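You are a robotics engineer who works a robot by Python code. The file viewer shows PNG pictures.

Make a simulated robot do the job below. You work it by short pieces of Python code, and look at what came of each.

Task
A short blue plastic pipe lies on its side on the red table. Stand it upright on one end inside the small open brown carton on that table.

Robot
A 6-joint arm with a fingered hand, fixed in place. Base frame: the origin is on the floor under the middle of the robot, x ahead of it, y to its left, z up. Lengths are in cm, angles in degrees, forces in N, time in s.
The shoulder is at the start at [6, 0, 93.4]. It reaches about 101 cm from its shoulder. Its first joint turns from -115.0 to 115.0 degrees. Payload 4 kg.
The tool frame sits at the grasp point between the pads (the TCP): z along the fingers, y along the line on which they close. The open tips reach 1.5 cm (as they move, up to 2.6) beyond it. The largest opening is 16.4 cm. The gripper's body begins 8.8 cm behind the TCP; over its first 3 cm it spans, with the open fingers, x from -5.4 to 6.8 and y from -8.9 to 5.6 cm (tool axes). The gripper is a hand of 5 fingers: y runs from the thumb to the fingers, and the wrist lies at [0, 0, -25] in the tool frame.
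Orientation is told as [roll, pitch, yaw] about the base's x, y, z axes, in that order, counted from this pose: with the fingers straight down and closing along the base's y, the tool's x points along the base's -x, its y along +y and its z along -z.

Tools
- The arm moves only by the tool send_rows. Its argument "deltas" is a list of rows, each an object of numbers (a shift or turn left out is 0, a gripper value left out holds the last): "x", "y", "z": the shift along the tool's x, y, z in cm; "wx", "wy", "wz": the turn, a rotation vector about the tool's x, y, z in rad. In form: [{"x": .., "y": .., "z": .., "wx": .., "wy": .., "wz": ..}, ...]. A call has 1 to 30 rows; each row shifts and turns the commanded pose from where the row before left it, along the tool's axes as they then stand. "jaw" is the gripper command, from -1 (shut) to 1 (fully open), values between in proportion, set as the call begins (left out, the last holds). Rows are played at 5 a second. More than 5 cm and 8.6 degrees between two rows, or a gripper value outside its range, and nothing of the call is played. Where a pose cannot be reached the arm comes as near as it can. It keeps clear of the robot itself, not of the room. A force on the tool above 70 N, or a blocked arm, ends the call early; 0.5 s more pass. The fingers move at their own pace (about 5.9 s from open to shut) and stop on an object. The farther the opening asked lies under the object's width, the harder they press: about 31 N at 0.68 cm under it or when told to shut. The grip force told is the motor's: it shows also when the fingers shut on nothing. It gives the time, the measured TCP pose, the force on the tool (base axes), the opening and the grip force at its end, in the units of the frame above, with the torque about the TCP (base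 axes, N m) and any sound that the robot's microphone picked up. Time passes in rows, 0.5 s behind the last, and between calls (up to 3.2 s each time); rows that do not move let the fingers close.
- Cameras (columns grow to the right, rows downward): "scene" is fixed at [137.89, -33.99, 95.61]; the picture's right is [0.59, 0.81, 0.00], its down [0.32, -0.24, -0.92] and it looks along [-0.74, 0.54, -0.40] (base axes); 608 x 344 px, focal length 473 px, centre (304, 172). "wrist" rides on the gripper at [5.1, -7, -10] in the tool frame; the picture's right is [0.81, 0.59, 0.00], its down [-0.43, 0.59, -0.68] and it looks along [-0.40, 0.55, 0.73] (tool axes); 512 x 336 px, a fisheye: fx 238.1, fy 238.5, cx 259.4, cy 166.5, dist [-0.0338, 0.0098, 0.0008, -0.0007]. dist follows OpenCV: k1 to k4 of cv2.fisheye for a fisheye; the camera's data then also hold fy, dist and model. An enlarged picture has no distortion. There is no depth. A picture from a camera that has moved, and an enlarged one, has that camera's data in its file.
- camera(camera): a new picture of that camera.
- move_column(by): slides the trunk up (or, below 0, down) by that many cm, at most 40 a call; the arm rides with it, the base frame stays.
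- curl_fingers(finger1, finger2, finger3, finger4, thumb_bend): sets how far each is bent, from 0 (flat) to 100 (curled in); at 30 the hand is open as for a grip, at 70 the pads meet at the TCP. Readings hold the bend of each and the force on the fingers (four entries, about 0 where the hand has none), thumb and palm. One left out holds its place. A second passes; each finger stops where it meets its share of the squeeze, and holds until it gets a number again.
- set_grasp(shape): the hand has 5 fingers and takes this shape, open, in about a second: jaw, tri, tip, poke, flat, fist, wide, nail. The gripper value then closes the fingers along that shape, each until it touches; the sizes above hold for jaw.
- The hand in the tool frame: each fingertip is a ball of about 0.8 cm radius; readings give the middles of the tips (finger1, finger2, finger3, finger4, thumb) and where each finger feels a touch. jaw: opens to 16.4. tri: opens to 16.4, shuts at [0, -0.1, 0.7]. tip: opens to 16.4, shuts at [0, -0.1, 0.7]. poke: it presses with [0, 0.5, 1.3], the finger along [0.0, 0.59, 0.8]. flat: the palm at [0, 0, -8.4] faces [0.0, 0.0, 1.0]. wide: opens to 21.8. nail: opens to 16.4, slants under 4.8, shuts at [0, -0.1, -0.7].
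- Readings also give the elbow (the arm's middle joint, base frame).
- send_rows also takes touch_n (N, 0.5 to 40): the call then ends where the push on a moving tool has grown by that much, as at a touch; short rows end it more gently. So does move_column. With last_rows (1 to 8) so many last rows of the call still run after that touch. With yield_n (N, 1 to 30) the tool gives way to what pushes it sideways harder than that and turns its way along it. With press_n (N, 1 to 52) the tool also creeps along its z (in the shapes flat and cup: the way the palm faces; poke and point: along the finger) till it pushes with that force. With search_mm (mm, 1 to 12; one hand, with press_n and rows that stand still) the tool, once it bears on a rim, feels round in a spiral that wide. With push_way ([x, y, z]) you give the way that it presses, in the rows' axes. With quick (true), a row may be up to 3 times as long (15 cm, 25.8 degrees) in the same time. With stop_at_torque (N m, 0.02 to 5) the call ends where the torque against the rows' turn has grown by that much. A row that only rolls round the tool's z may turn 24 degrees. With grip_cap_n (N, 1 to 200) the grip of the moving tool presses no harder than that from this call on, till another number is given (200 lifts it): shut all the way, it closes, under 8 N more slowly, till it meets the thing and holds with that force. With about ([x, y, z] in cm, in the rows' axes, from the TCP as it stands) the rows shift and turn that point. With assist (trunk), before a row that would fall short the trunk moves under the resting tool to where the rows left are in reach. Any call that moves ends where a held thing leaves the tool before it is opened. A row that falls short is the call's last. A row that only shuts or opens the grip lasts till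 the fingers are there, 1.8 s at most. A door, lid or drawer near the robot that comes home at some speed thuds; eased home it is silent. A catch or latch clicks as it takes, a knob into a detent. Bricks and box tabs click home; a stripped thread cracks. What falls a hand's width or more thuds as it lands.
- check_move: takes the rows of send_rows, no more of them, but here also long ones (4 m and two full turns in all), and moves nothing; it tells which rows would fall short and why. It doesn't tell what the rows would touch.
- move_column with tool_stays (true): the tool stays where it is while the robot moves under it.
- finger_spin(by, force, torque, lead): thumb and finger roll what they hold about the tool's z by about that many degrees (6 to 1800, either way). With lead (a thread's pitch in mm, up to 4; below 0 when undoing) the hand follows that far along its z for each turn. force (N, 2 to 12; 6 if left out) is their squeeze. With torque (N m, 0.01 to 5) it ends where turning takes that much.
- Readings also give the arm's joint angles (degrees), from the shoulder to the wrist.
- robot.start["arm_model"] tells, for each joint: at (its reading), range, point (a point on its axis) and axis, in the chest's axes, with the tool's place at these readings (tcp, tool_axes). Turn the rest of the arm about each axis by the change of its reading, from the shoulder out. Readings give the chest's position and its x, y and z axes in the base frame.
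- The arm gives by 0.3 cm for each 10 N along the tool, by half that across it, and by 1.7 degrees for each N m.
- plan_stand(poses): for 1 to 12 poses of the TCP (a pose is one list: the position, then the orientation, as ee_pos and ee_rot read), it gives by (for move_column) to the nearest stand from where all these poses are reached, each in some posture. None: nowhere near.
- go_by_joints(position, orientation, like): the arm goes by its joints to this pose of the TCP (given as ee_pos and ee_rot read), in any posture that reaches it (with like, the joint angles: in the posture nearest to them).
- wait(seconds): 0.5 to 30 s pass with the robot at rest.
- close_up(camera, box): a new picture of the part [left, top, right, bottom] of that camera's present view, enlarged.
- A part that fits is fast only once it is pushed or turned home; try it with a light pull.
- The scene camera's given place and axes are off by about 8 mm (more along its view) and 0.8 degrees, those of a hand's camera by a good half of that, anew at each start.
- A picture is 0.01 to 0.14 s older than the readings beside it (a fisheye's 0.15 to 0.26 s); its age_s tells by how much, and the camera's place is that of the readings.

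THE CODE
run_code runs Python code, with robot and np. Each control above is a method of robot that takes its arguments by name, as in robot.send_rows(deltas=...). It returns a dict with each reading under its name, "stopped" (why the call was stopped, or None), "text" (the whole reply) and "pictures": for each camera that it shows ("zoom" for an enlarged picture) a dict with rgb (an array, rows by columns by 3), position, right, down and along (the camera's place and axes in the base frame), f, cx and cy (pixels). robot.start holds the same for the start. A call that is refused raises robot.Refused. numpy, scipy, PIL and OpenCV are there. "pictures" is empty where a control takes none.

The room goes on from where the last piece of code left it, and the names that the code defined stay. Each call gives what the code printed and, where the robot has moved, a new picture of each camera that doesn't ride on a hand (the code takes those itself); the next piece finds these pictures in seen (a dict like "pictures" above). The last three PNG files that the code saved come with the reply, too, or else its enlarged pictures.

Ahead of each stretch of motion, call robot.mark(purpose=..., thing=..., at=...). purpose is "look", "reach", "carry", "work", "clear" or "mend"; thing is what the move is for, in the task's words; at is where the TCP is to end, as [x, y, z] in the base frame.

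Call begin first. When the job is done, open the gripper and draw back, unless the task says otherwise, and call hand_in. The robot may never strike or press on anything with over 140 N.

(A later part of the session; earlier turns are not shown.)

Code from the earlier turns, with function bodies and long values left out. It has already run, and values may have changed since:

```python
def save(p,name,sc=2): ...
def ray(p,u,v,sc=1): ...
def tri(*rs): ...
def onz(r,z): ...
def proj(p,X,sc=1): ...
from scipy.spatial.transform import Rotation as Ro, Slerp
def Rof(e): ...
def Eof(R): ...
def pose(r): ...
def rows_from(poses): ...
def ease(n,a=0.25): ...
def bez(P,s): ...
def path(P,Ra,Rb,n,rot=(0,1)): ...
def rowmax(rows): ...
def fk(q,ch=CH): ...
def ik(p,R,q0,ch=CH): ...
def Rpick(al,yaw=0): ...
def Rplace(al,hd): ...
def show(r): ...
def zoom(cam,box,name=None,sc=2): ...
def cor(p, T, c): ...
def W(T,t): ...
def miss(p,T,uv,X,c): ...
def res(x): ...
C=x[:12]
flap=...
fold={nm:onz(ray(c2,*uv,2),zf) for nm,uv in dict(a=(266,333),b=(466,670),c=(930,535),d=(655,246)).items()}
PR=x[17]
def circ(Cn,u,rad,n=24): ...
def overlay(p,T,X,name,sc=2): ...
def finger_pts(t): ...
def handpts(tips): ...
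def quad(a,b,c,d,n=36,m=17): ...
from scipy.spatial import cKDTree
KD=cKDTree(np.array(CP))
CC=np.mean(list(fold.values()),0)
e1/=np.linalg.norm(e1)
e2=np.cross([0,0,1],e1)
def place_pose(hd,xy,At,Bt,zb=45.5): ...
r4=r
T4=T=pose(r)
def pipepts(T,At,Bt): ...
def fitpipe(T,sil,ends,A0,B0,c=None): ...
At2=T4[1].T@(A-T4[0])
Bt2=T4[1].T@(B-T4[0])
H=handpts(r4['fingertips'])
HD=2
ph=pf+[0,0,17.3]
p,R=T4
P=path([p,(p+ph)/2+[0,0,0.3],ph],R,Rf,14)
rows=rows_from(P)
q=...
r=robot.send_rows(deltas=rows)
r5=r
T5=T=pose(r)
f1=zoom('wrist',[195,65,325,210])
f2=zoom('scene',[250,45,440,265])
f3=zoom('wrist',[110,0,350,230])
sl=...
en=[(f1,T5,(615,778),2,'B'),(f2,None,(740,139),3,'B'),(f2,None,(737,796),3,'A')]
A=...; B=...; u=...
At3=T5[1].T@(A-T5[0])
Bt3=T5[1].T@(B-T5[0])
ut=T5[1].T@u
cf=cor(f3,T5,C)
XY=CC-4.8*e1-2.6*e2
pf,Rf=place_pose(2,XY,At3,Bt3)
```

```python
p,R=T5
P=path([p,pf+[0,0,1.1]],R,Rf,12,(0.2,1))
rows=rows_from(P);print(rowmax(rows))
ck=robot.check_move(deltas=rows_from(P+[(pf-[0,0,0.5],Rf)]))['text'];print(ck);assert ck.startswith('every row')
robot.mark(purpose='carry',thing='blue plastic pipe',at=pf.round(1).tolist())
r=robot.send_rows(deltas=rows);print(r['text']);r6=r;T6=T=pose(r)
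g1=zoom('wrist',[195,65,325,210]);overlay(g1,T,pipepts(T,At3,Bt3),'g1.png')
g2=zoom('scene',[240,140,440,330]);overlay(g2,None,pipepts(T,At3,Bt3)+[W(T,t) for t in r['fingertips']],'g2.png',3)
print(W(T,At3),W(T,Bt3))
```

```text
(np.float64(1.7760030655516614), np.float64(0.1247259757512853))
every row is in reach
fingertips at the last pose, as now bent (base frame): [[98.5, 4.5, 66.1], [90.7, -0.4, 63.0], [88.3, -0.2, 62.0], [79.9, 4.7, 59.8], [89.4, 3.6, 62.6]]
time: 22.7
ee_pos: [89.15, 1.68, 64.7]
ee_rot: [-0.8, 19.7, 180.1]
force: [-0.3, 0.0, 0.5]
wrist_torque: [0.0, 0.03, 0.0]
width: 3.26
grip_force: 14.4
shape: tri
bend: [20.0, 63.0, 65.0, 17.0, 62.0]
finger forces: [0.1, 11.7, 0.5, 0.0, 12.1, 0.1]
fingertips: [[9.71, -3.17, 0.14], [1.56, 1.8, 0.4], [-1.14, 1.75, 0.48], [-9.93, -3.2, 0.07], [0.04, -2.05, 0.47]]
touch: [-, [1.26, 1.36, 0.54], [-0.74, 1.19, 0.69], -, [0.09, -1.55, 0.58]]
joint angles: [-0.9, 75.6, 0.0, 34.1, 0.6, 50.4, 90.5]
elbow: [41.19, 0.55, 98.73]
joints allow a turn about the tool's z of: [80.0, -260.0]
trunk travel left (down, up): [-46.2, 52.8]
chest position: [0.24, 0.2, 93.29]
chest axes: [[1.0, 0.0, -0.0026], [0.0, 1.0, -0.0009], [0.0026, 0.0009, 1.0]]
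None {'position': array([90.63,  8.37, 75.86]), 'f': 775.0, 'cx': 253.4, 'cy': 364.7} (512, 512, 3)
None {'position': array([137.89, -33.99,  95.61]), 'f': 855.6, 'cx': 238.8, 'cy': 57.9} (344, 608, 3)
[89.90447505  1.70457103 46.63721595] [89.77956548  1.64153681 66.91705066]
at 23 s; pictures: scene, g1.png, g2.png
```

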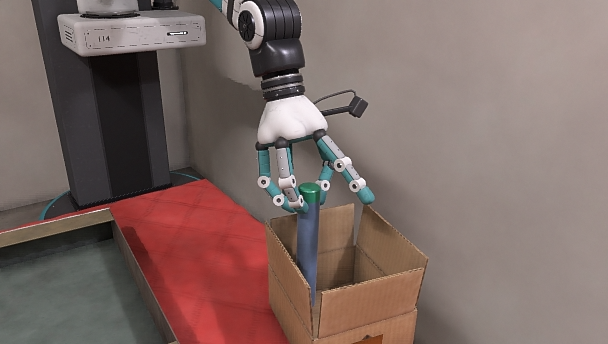

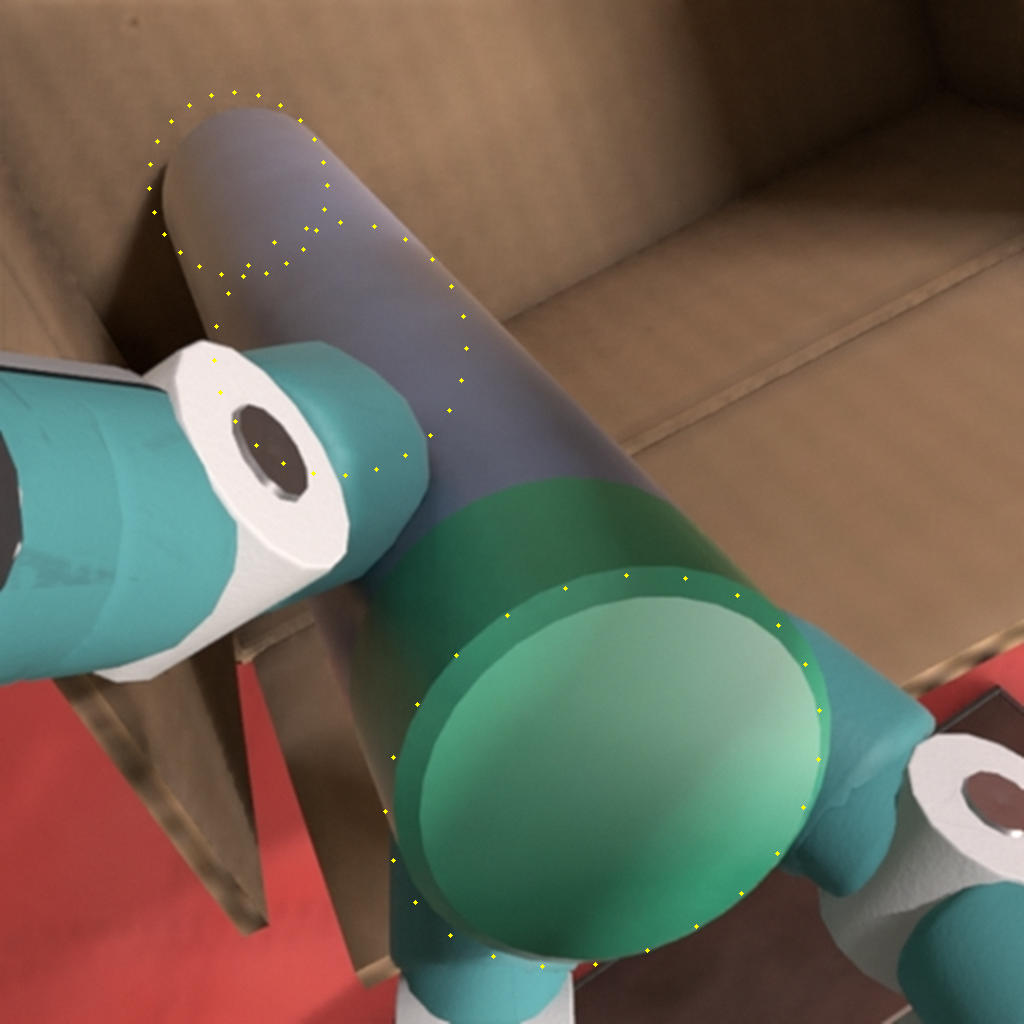

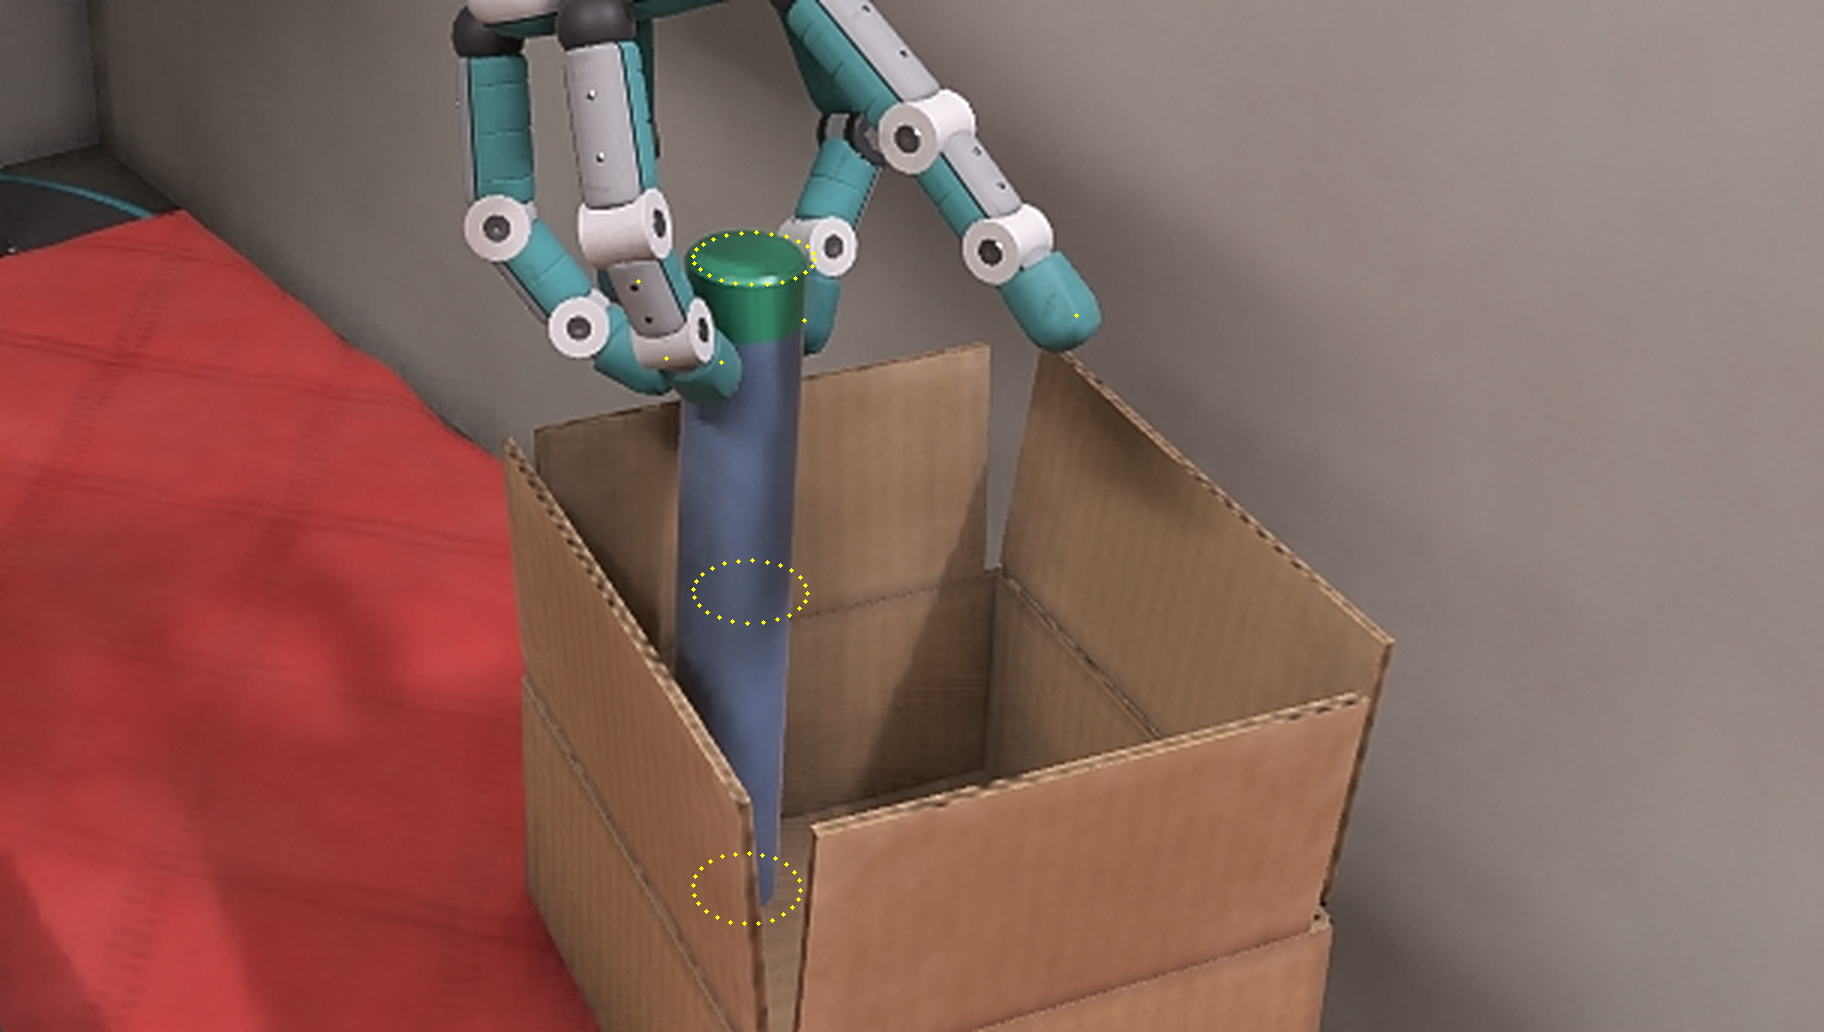

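```python
sl=[(g1,T6,u,2) for u in[(168,222),(208,337),(393,812),(310,130),(507,325),(632,456),(770,598)]]+[(g2,None,u,3) for u in[(680,420),(676,670),(801,370),(779,850)]]
en=[(g1,T6,(617,769),2,'B'),(g2,None,(745,256),3,'B')]
A,B=fitpipe(T6,sl,en,[89.7,1.4,46.6],[89.7,1.4,67])
u=(B-A)/np.linalg.norm(B-A);print(A.round(2),B.round(2),np.degrees(u[:2]).round(2))
At4=T6[1].T@(A-T6[0]);Bt4=T6[1].T@(B-T6[0]);print(At4,Bt4)
```

```text
[-0.   0.1  0.9 -0.4  0.7  0.8 -0.1 -0.4  0.4 -0.4  0.1 -0.8  0.  -0.3
  0.2  0.1 -0.  -0.2  1.4  1.5 -0.3]
[89.92  1.27 46.58] [89.89  1.66 66.92] [-0.1   1.08]
[-5.38348378  0.65032015 17.31374924] [ 1.43910220e+00 -9.78349880e-04 -1.83825737e+00]
at 23 s; pictures: none, as the robot has not moved
```

```python
p,R=T6
ax=np.cross(u,[0,0,1])
def Rc(s): return Ro.from_rotvec(ax*s).as_matrix()@R
P=[(p,R)]+[(p+np.array([0,0,-d]),Rc(s)) for d,s in((0.3,0.4),(0.6,0.8),(0.8,1),(0.95,1),(1.07,1),(1.19,1),(1.31,1),(1.43,1),(1.55,1),(1.67,1))]
r=robot.send_rows(deltas=rows_from(P),touch_n=2);print(r['text']);r7=r;T7=T=pose(r)
h1=zoom('wrist',[195,65,325,210]);overlay(h1,T,pipepts(T,At4,Bt4),'h1.png')
h2=zoom('scene',[240,140,440,330]);overlay(h2,None,pipepts(T,At4,Bt4)+[W(T,t) for t in r['fingertips']],'h2.png',3)
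print(W(T,At4),W(T,Bt4))
```

```text
time: 24.8
ee_pos: [89.37, 1.4, 63.47]
ee_rot: [-1.8, 19.4, 179.6]
force: [-0.9, 0.3, 2.0]
wrist_torque: [-0.03, -0.03, -0.02]
width: 3.41
grip_force: 13.2
shape: tri
bend: [20.0, 63.0, 65.0, 17.0, 62.0]
finger forces: [0.1, 12.3, 1.0, 0.0, 12.8, 0.1]
fingertips: [[9.71, -3.17, 0.14], [1.56, 1.8, 0.4], [-1.14, 1.75, 0.48], [-9.93, -3.2, 0.07], [0.04, -2.05, 0.47]]
touch: [-, [1.33, 1.39, 0.56], [-0.78, 1.15, 0.72], -, [0.16, -1.61, 0.51]]
joint angles: [-0.6, 77.8, 0.0, 31.5, 1.9, 51.1, 89.7]
elbow: [41.02, 0.17, 97.0]
joints allow a turn about the tool's z of: [80.0, -260.0]
trunk travel left (down, up): [-46.2, 52.8]
chest position: [0.23, 0.19, 93.29]
chest axes: [[1.0, 0.0, -0.0025], [0.0, 1.0, -0.0009], [0.0025, 0.0009, 1.0]]
stopped in row 8: the force on the tool changed by as much as was asked; the commanded pose now lies on the row's line, as far along as the tool got
None {'position': array([90.69,  8.33, 74.82]), 'f': 775.0, 'cx': 253.4, 'cy': 364.7} (512, 512, 3)
None {'position': array([137.89, -33.99,  95.61]), 'f': 855.6, 'cx': 238.8, 'cy': 57.9} (344, 608, 3)
[90.04632035  1.28911448 45.33988632] [90.11667276  1.33802258 65.68107324]
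at 25 s; pictures: scene, h1.png, h2.png
```

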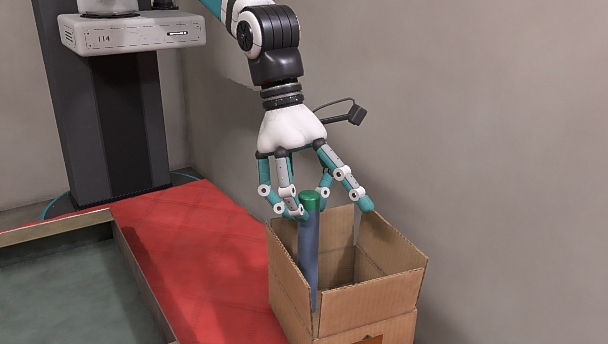

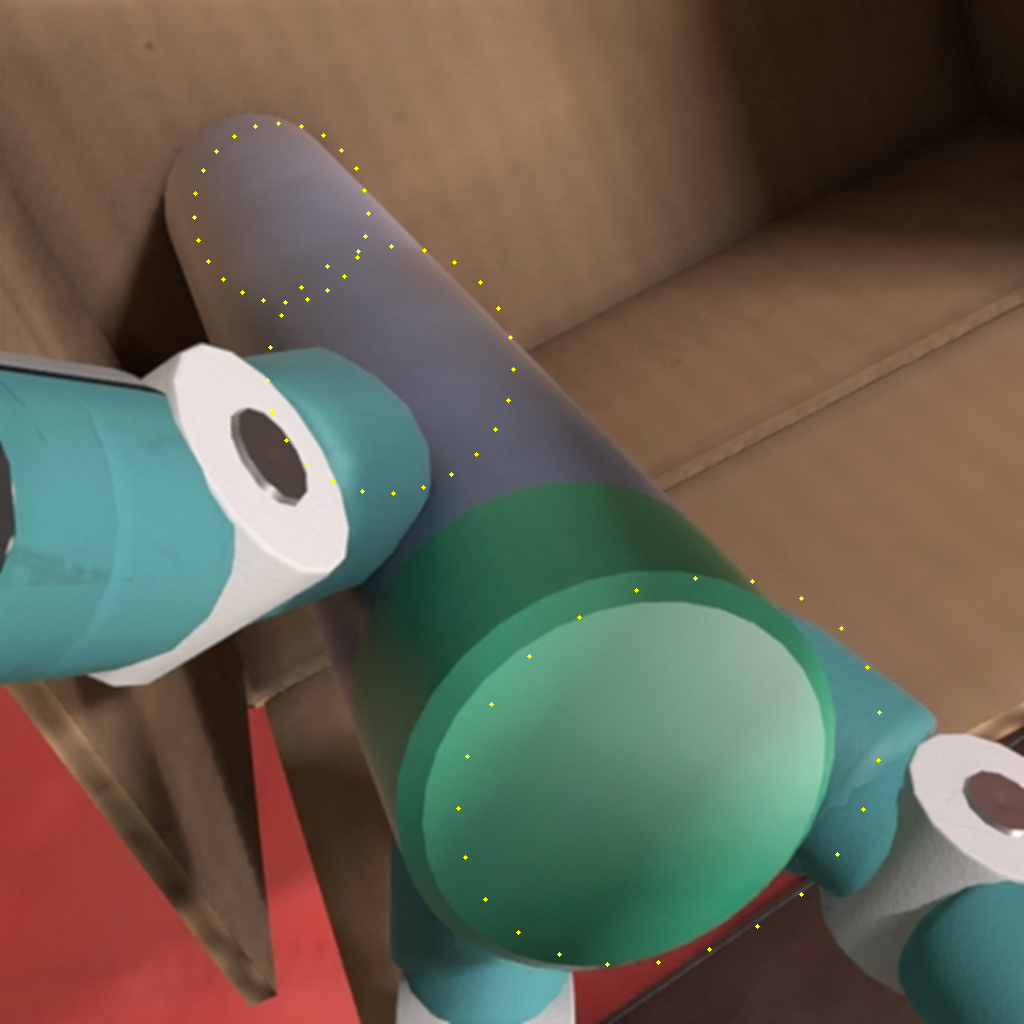

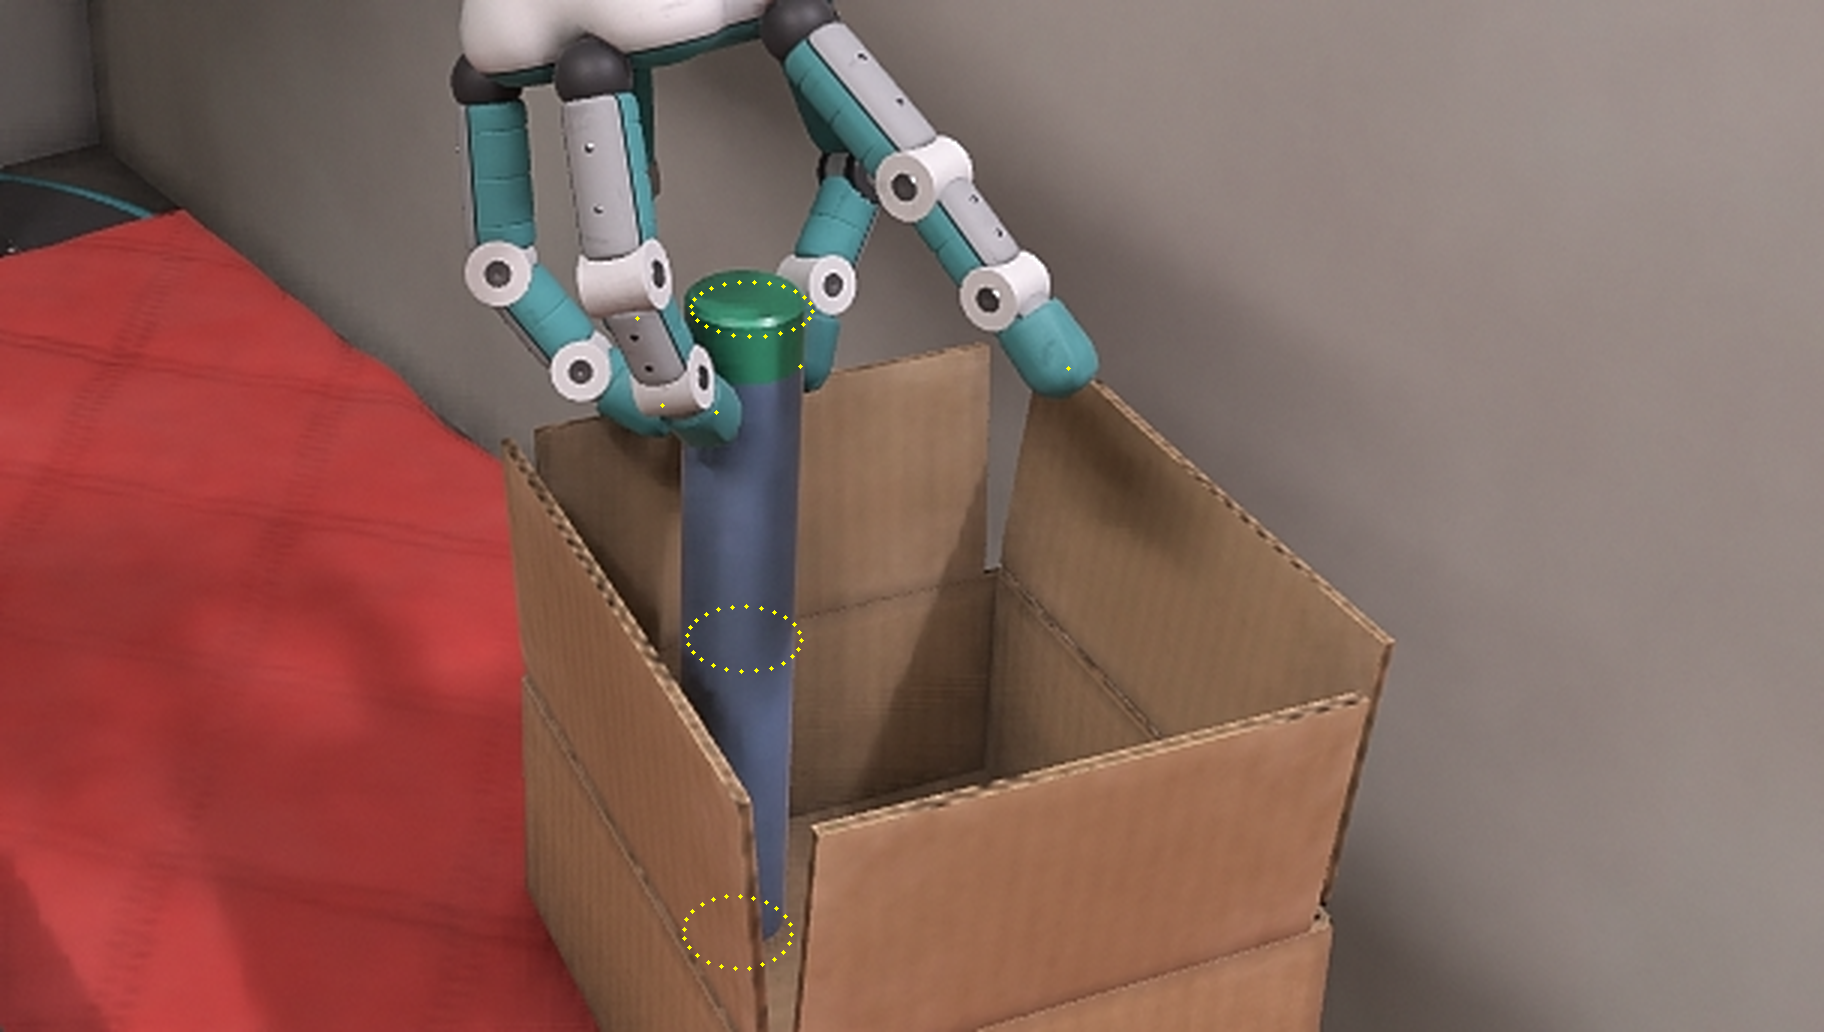

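```python
END=np.array([78,1.5,78.])
robot.mark(purpose='clear',thing='blue plastic pipe',at=END.tolist())
r=robot.send_rows(deltas=[dict(x=0)],jaw=7/8.2-1);print(r['text']);r8=r;T8=T=pose(r)
i1=zoom('wrist',[150,30,400,270],'i1.png')
i2=zoom('scene',[240,140,440,330],'i2.png',3)
print([W(T,t).round(2) for t in r['fingertips']])
```

```text
time: 26.5
ee_pos: [89.37, 1.4, 63.43]
ee_rot: [-1.8, 19.4, 179.6]
force: [-0.1, 0.7, -0.3]
mean force: [0.01, 0.24, 0.36]
wrist_torque: [0.0, 0.0, 0.02]
width: 7.02
grip_force: 0.0
shape: tri
bend: [0.0, 53.0, 53.0, 0.0, 53.0]
finger forces: [0.1, 0.1, 0.0, 0.0, 0.0, 0.0]
fingertips: [[11.08, -3.61, -0.92], [2.52, 3.54, 0.56], [-2.49, 3.48, 0.64], [-11.15, -3.58, -0.97], [-0.01, -4.32, 0.61]]
joint angles: [-0.6, 77.9, 0.0, 31.5, 2.0, 51.1, 89.7]
elbow: [41.25, 0.2, 97.13]
joints allow a turn about the tool's z of: [80.0, -260.0]
trunk travel left (down, up): [-46.2, 52.8]
chest position: [0.25, 0.19, 93.29]
chest axes: [[1.0, 0.0, -0.0026], [0.0, 1.0, -0.0009], [0.0026, 0.0009, 1.0]]
i1.png {'position': array([90.7 ,  8.32, 74.8 ]), 'f': 372.1, 'cx': 214.9, 'cy': 298.2} (512, 512, 3)
i2.png {'position': array([137.89, -33.99,  95.61]), 'f': 855.6, 'cx': 238.8, 'cy': 57.9} (344, 608, 3)
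[array([99.5 ,  4.91, 68.08]), array([91.95, -2.14, 63.63]), array([87.25, -2.04, 61.9 ]), array([78.52,  5.02, 60.75]), array([89.55,  5.74, 62.98])]
at 27 s; pictures: scene, i1.png, i2.png
```

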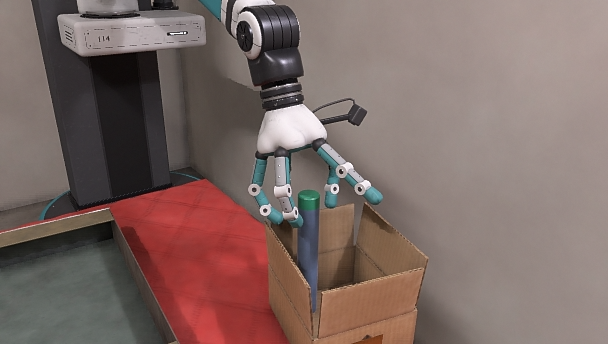

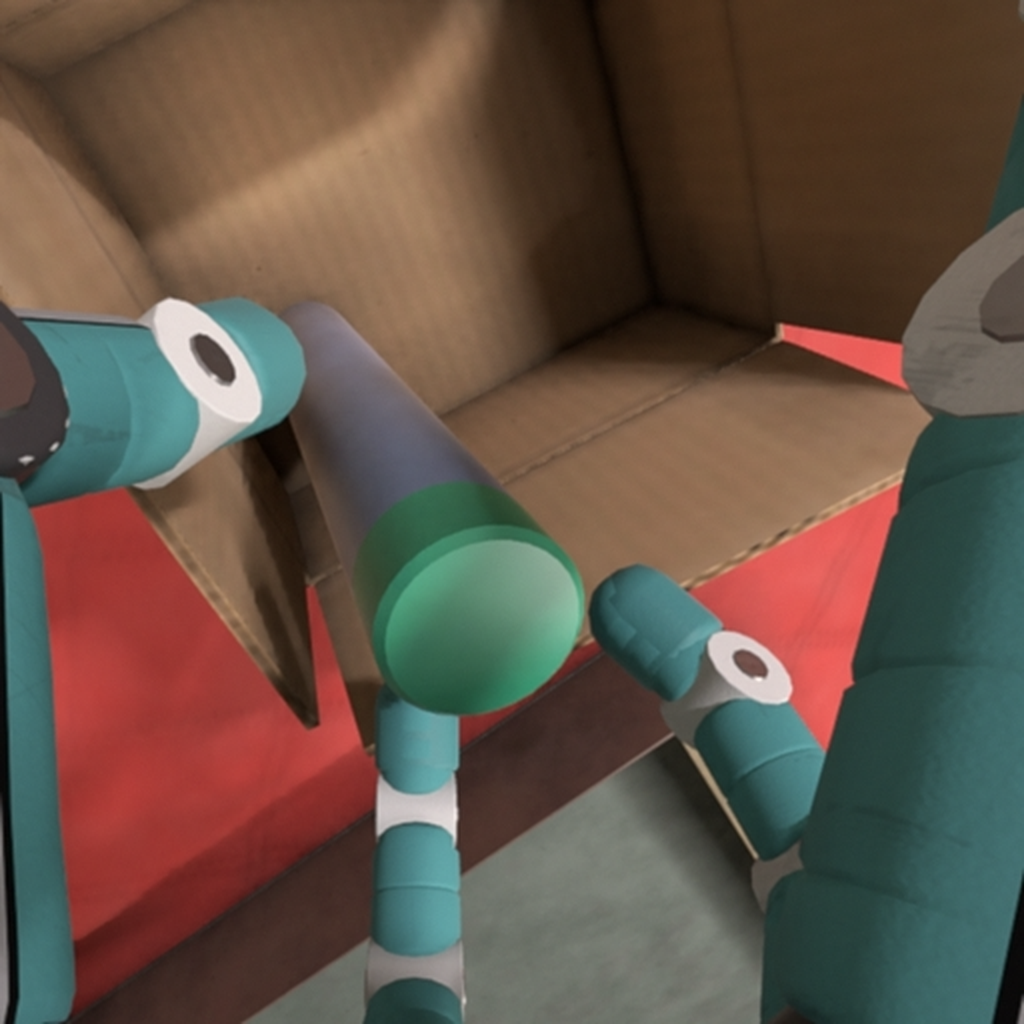

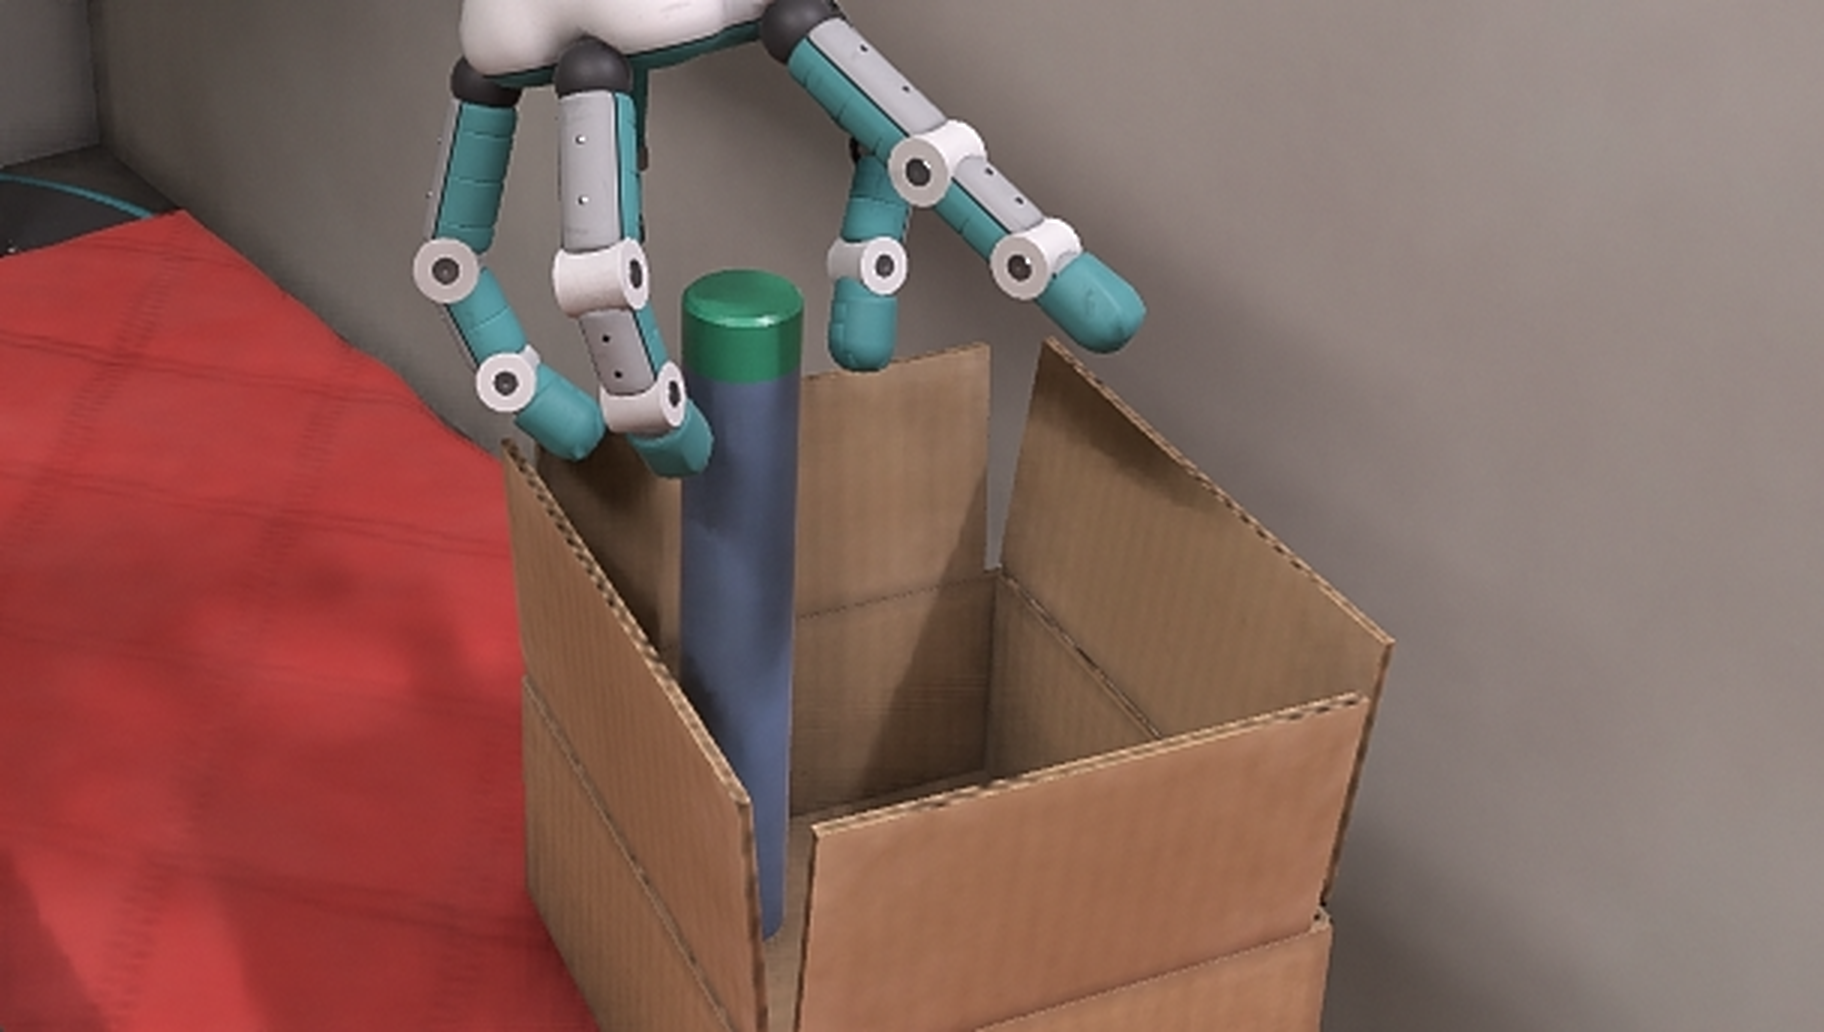

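```python
p,R=T8
P=path([p,p+[0,0,8],p+[0,0,14],END],R,R,11)
rows=rows_from(P);print(rowmax(rows))
H=handpts(r8['fingertips']);ax_=cKDTree(np.array([[89.9,1.4,z] for z in np.linspace(45.5,65.8,60)]))
dm=min(ax_.query(H@RR.T+pp)[0].min() for pp,RR in P)-PR-0.9;print(dm);assert dm>1
ck=robot.check_move(deltas=rows)['text'];assert ck.startswith('every row'),ck
r=robot.send_rows(deltas=rows,jaw=1);print(r['text']);T=pose(r)
j2=zoom('scene',[250,190,440,344],'j2.png')
j3=zoom('scene',[240,140,440,330]);overlay(j3,None,sum([circ(np.array([89.9,1.2,z]),np.array([0,0,1.]),PR) for z in(45.5,55.6,65.8)],[])+list(flap.values()),'j3.png',2)
j1=zoom('wrist',[0,0,512,336],'j1.png')
```

```text
(np.float64(2.8392130950980214), np.float64(0.0))
1.6166300653709507
time: 29.2
ee_pos: [77.61, 1.4, 78.04]
ee_rot: [-1.8, 19.5, 179.6]
force: [0.6, 0.3, 0.2]
wrist_torque: [-0.01, -0.02, 0.05]
width: 16.36
grip_force: 0.0
shape: tri
bend: [0.0, 30.0, 30.0, 0.0, 30.0]
finger forces: [0.1, 0.0, 0.0, 0.0, 0.0, 0.0]
fingertips: [[11.16, -3.69, -1.01], [5.29, 7.27, 0.7], [-5.31, 7.28, 0.66], [-11.33, -3.57, -1.12], [0.0, -9.03, 0.67]]
joint angles: [-0.6, 40.3, 0.0, 78.3, 2.3, 41.8, 89.2]
elbow: [31.94, 0.3, 117.92]
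joints allow a turn about the tool's z of: [80.0, -260.0]
trunk travel left (down, up): [-46.2, 52.8]
chest position: [0.06, 0.02, 93.3]
chest axes: [[1.0, 0.0, -0.002], [0.0, 1.0, -0.0009], [0.002, 0.0009, 1.0]]
j2.png {'position': array([137.89, -33.99,  95.61]), 'f': 1055.6, 'cx': 212.4, 'cy': -40.2} (344, 608, 3)
None {'position': array([137.89, -33.99,  95.61]), 'f': 855.6, 'cx': 238.8, 'cy': 57.9} (344, 608, 3)
j1.png {'position': array([79.18,  8.14, 89.47]), 'f': 119.4, 'cx': 255.8, 'cy': 255.8} (512, 512, 3)
at 29 s; pictures: scene, j2.png, j3.png, j1.png
```

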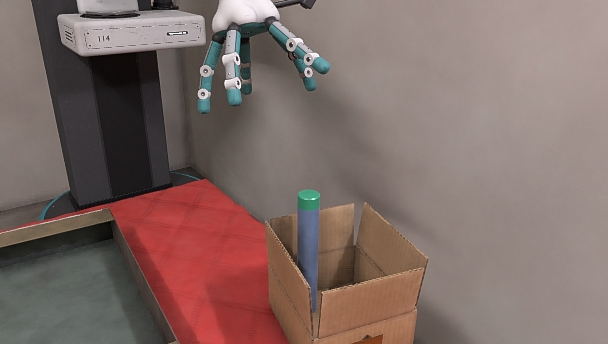

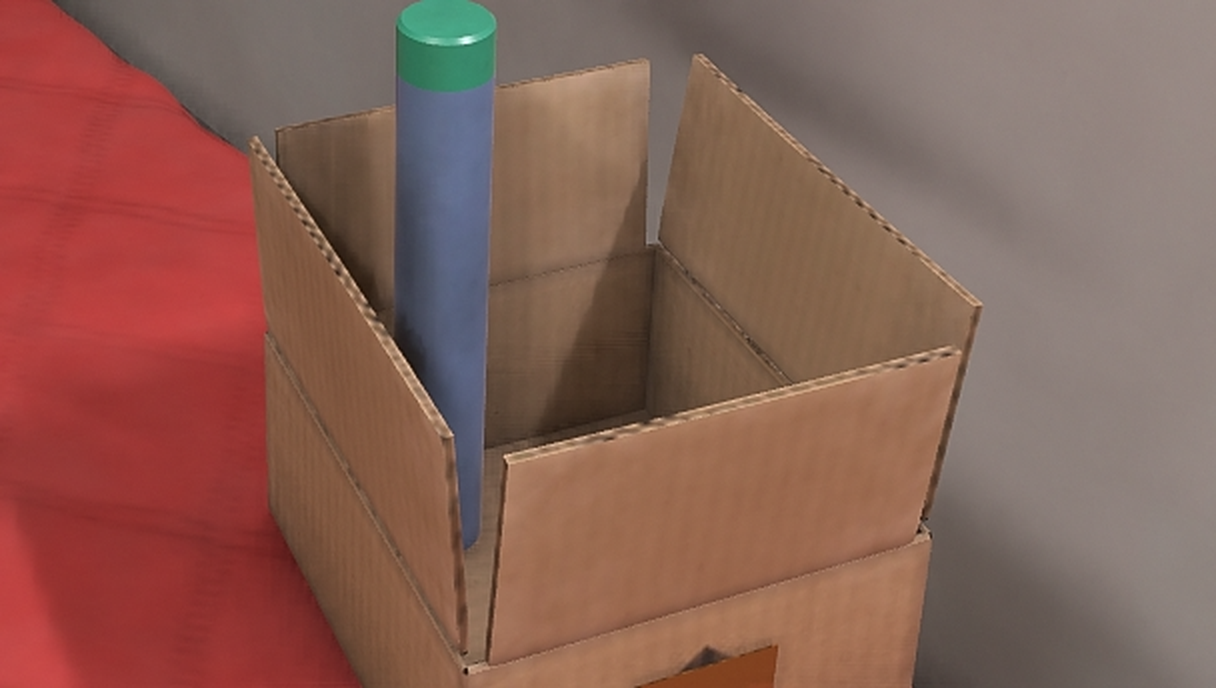

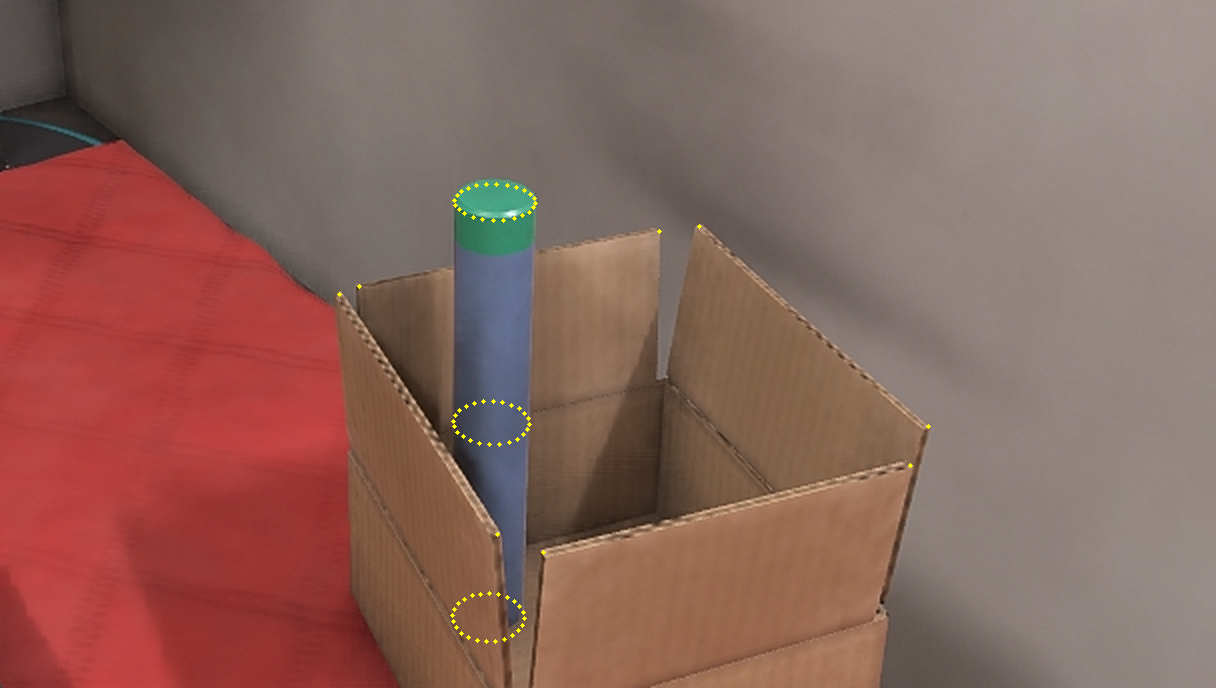

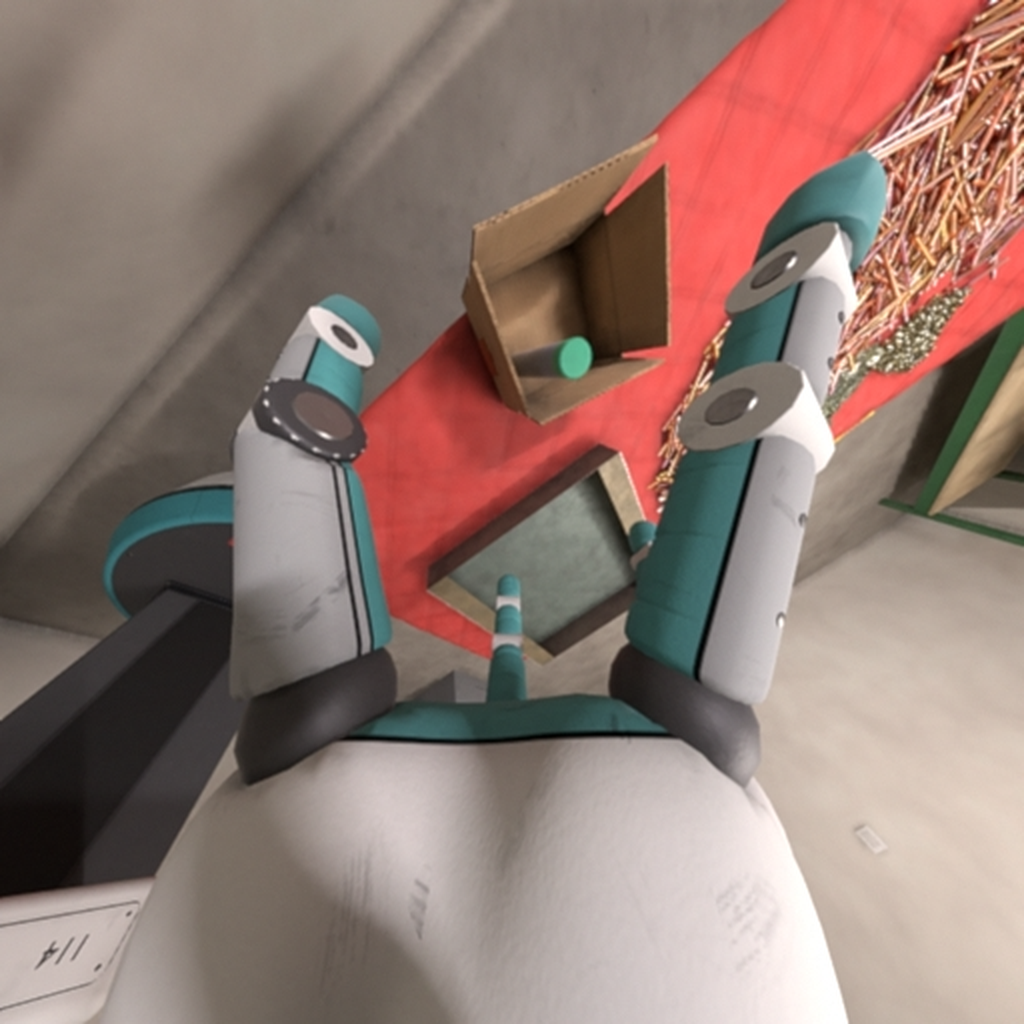

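Request:
hand_in()

```text
Handed in.
```

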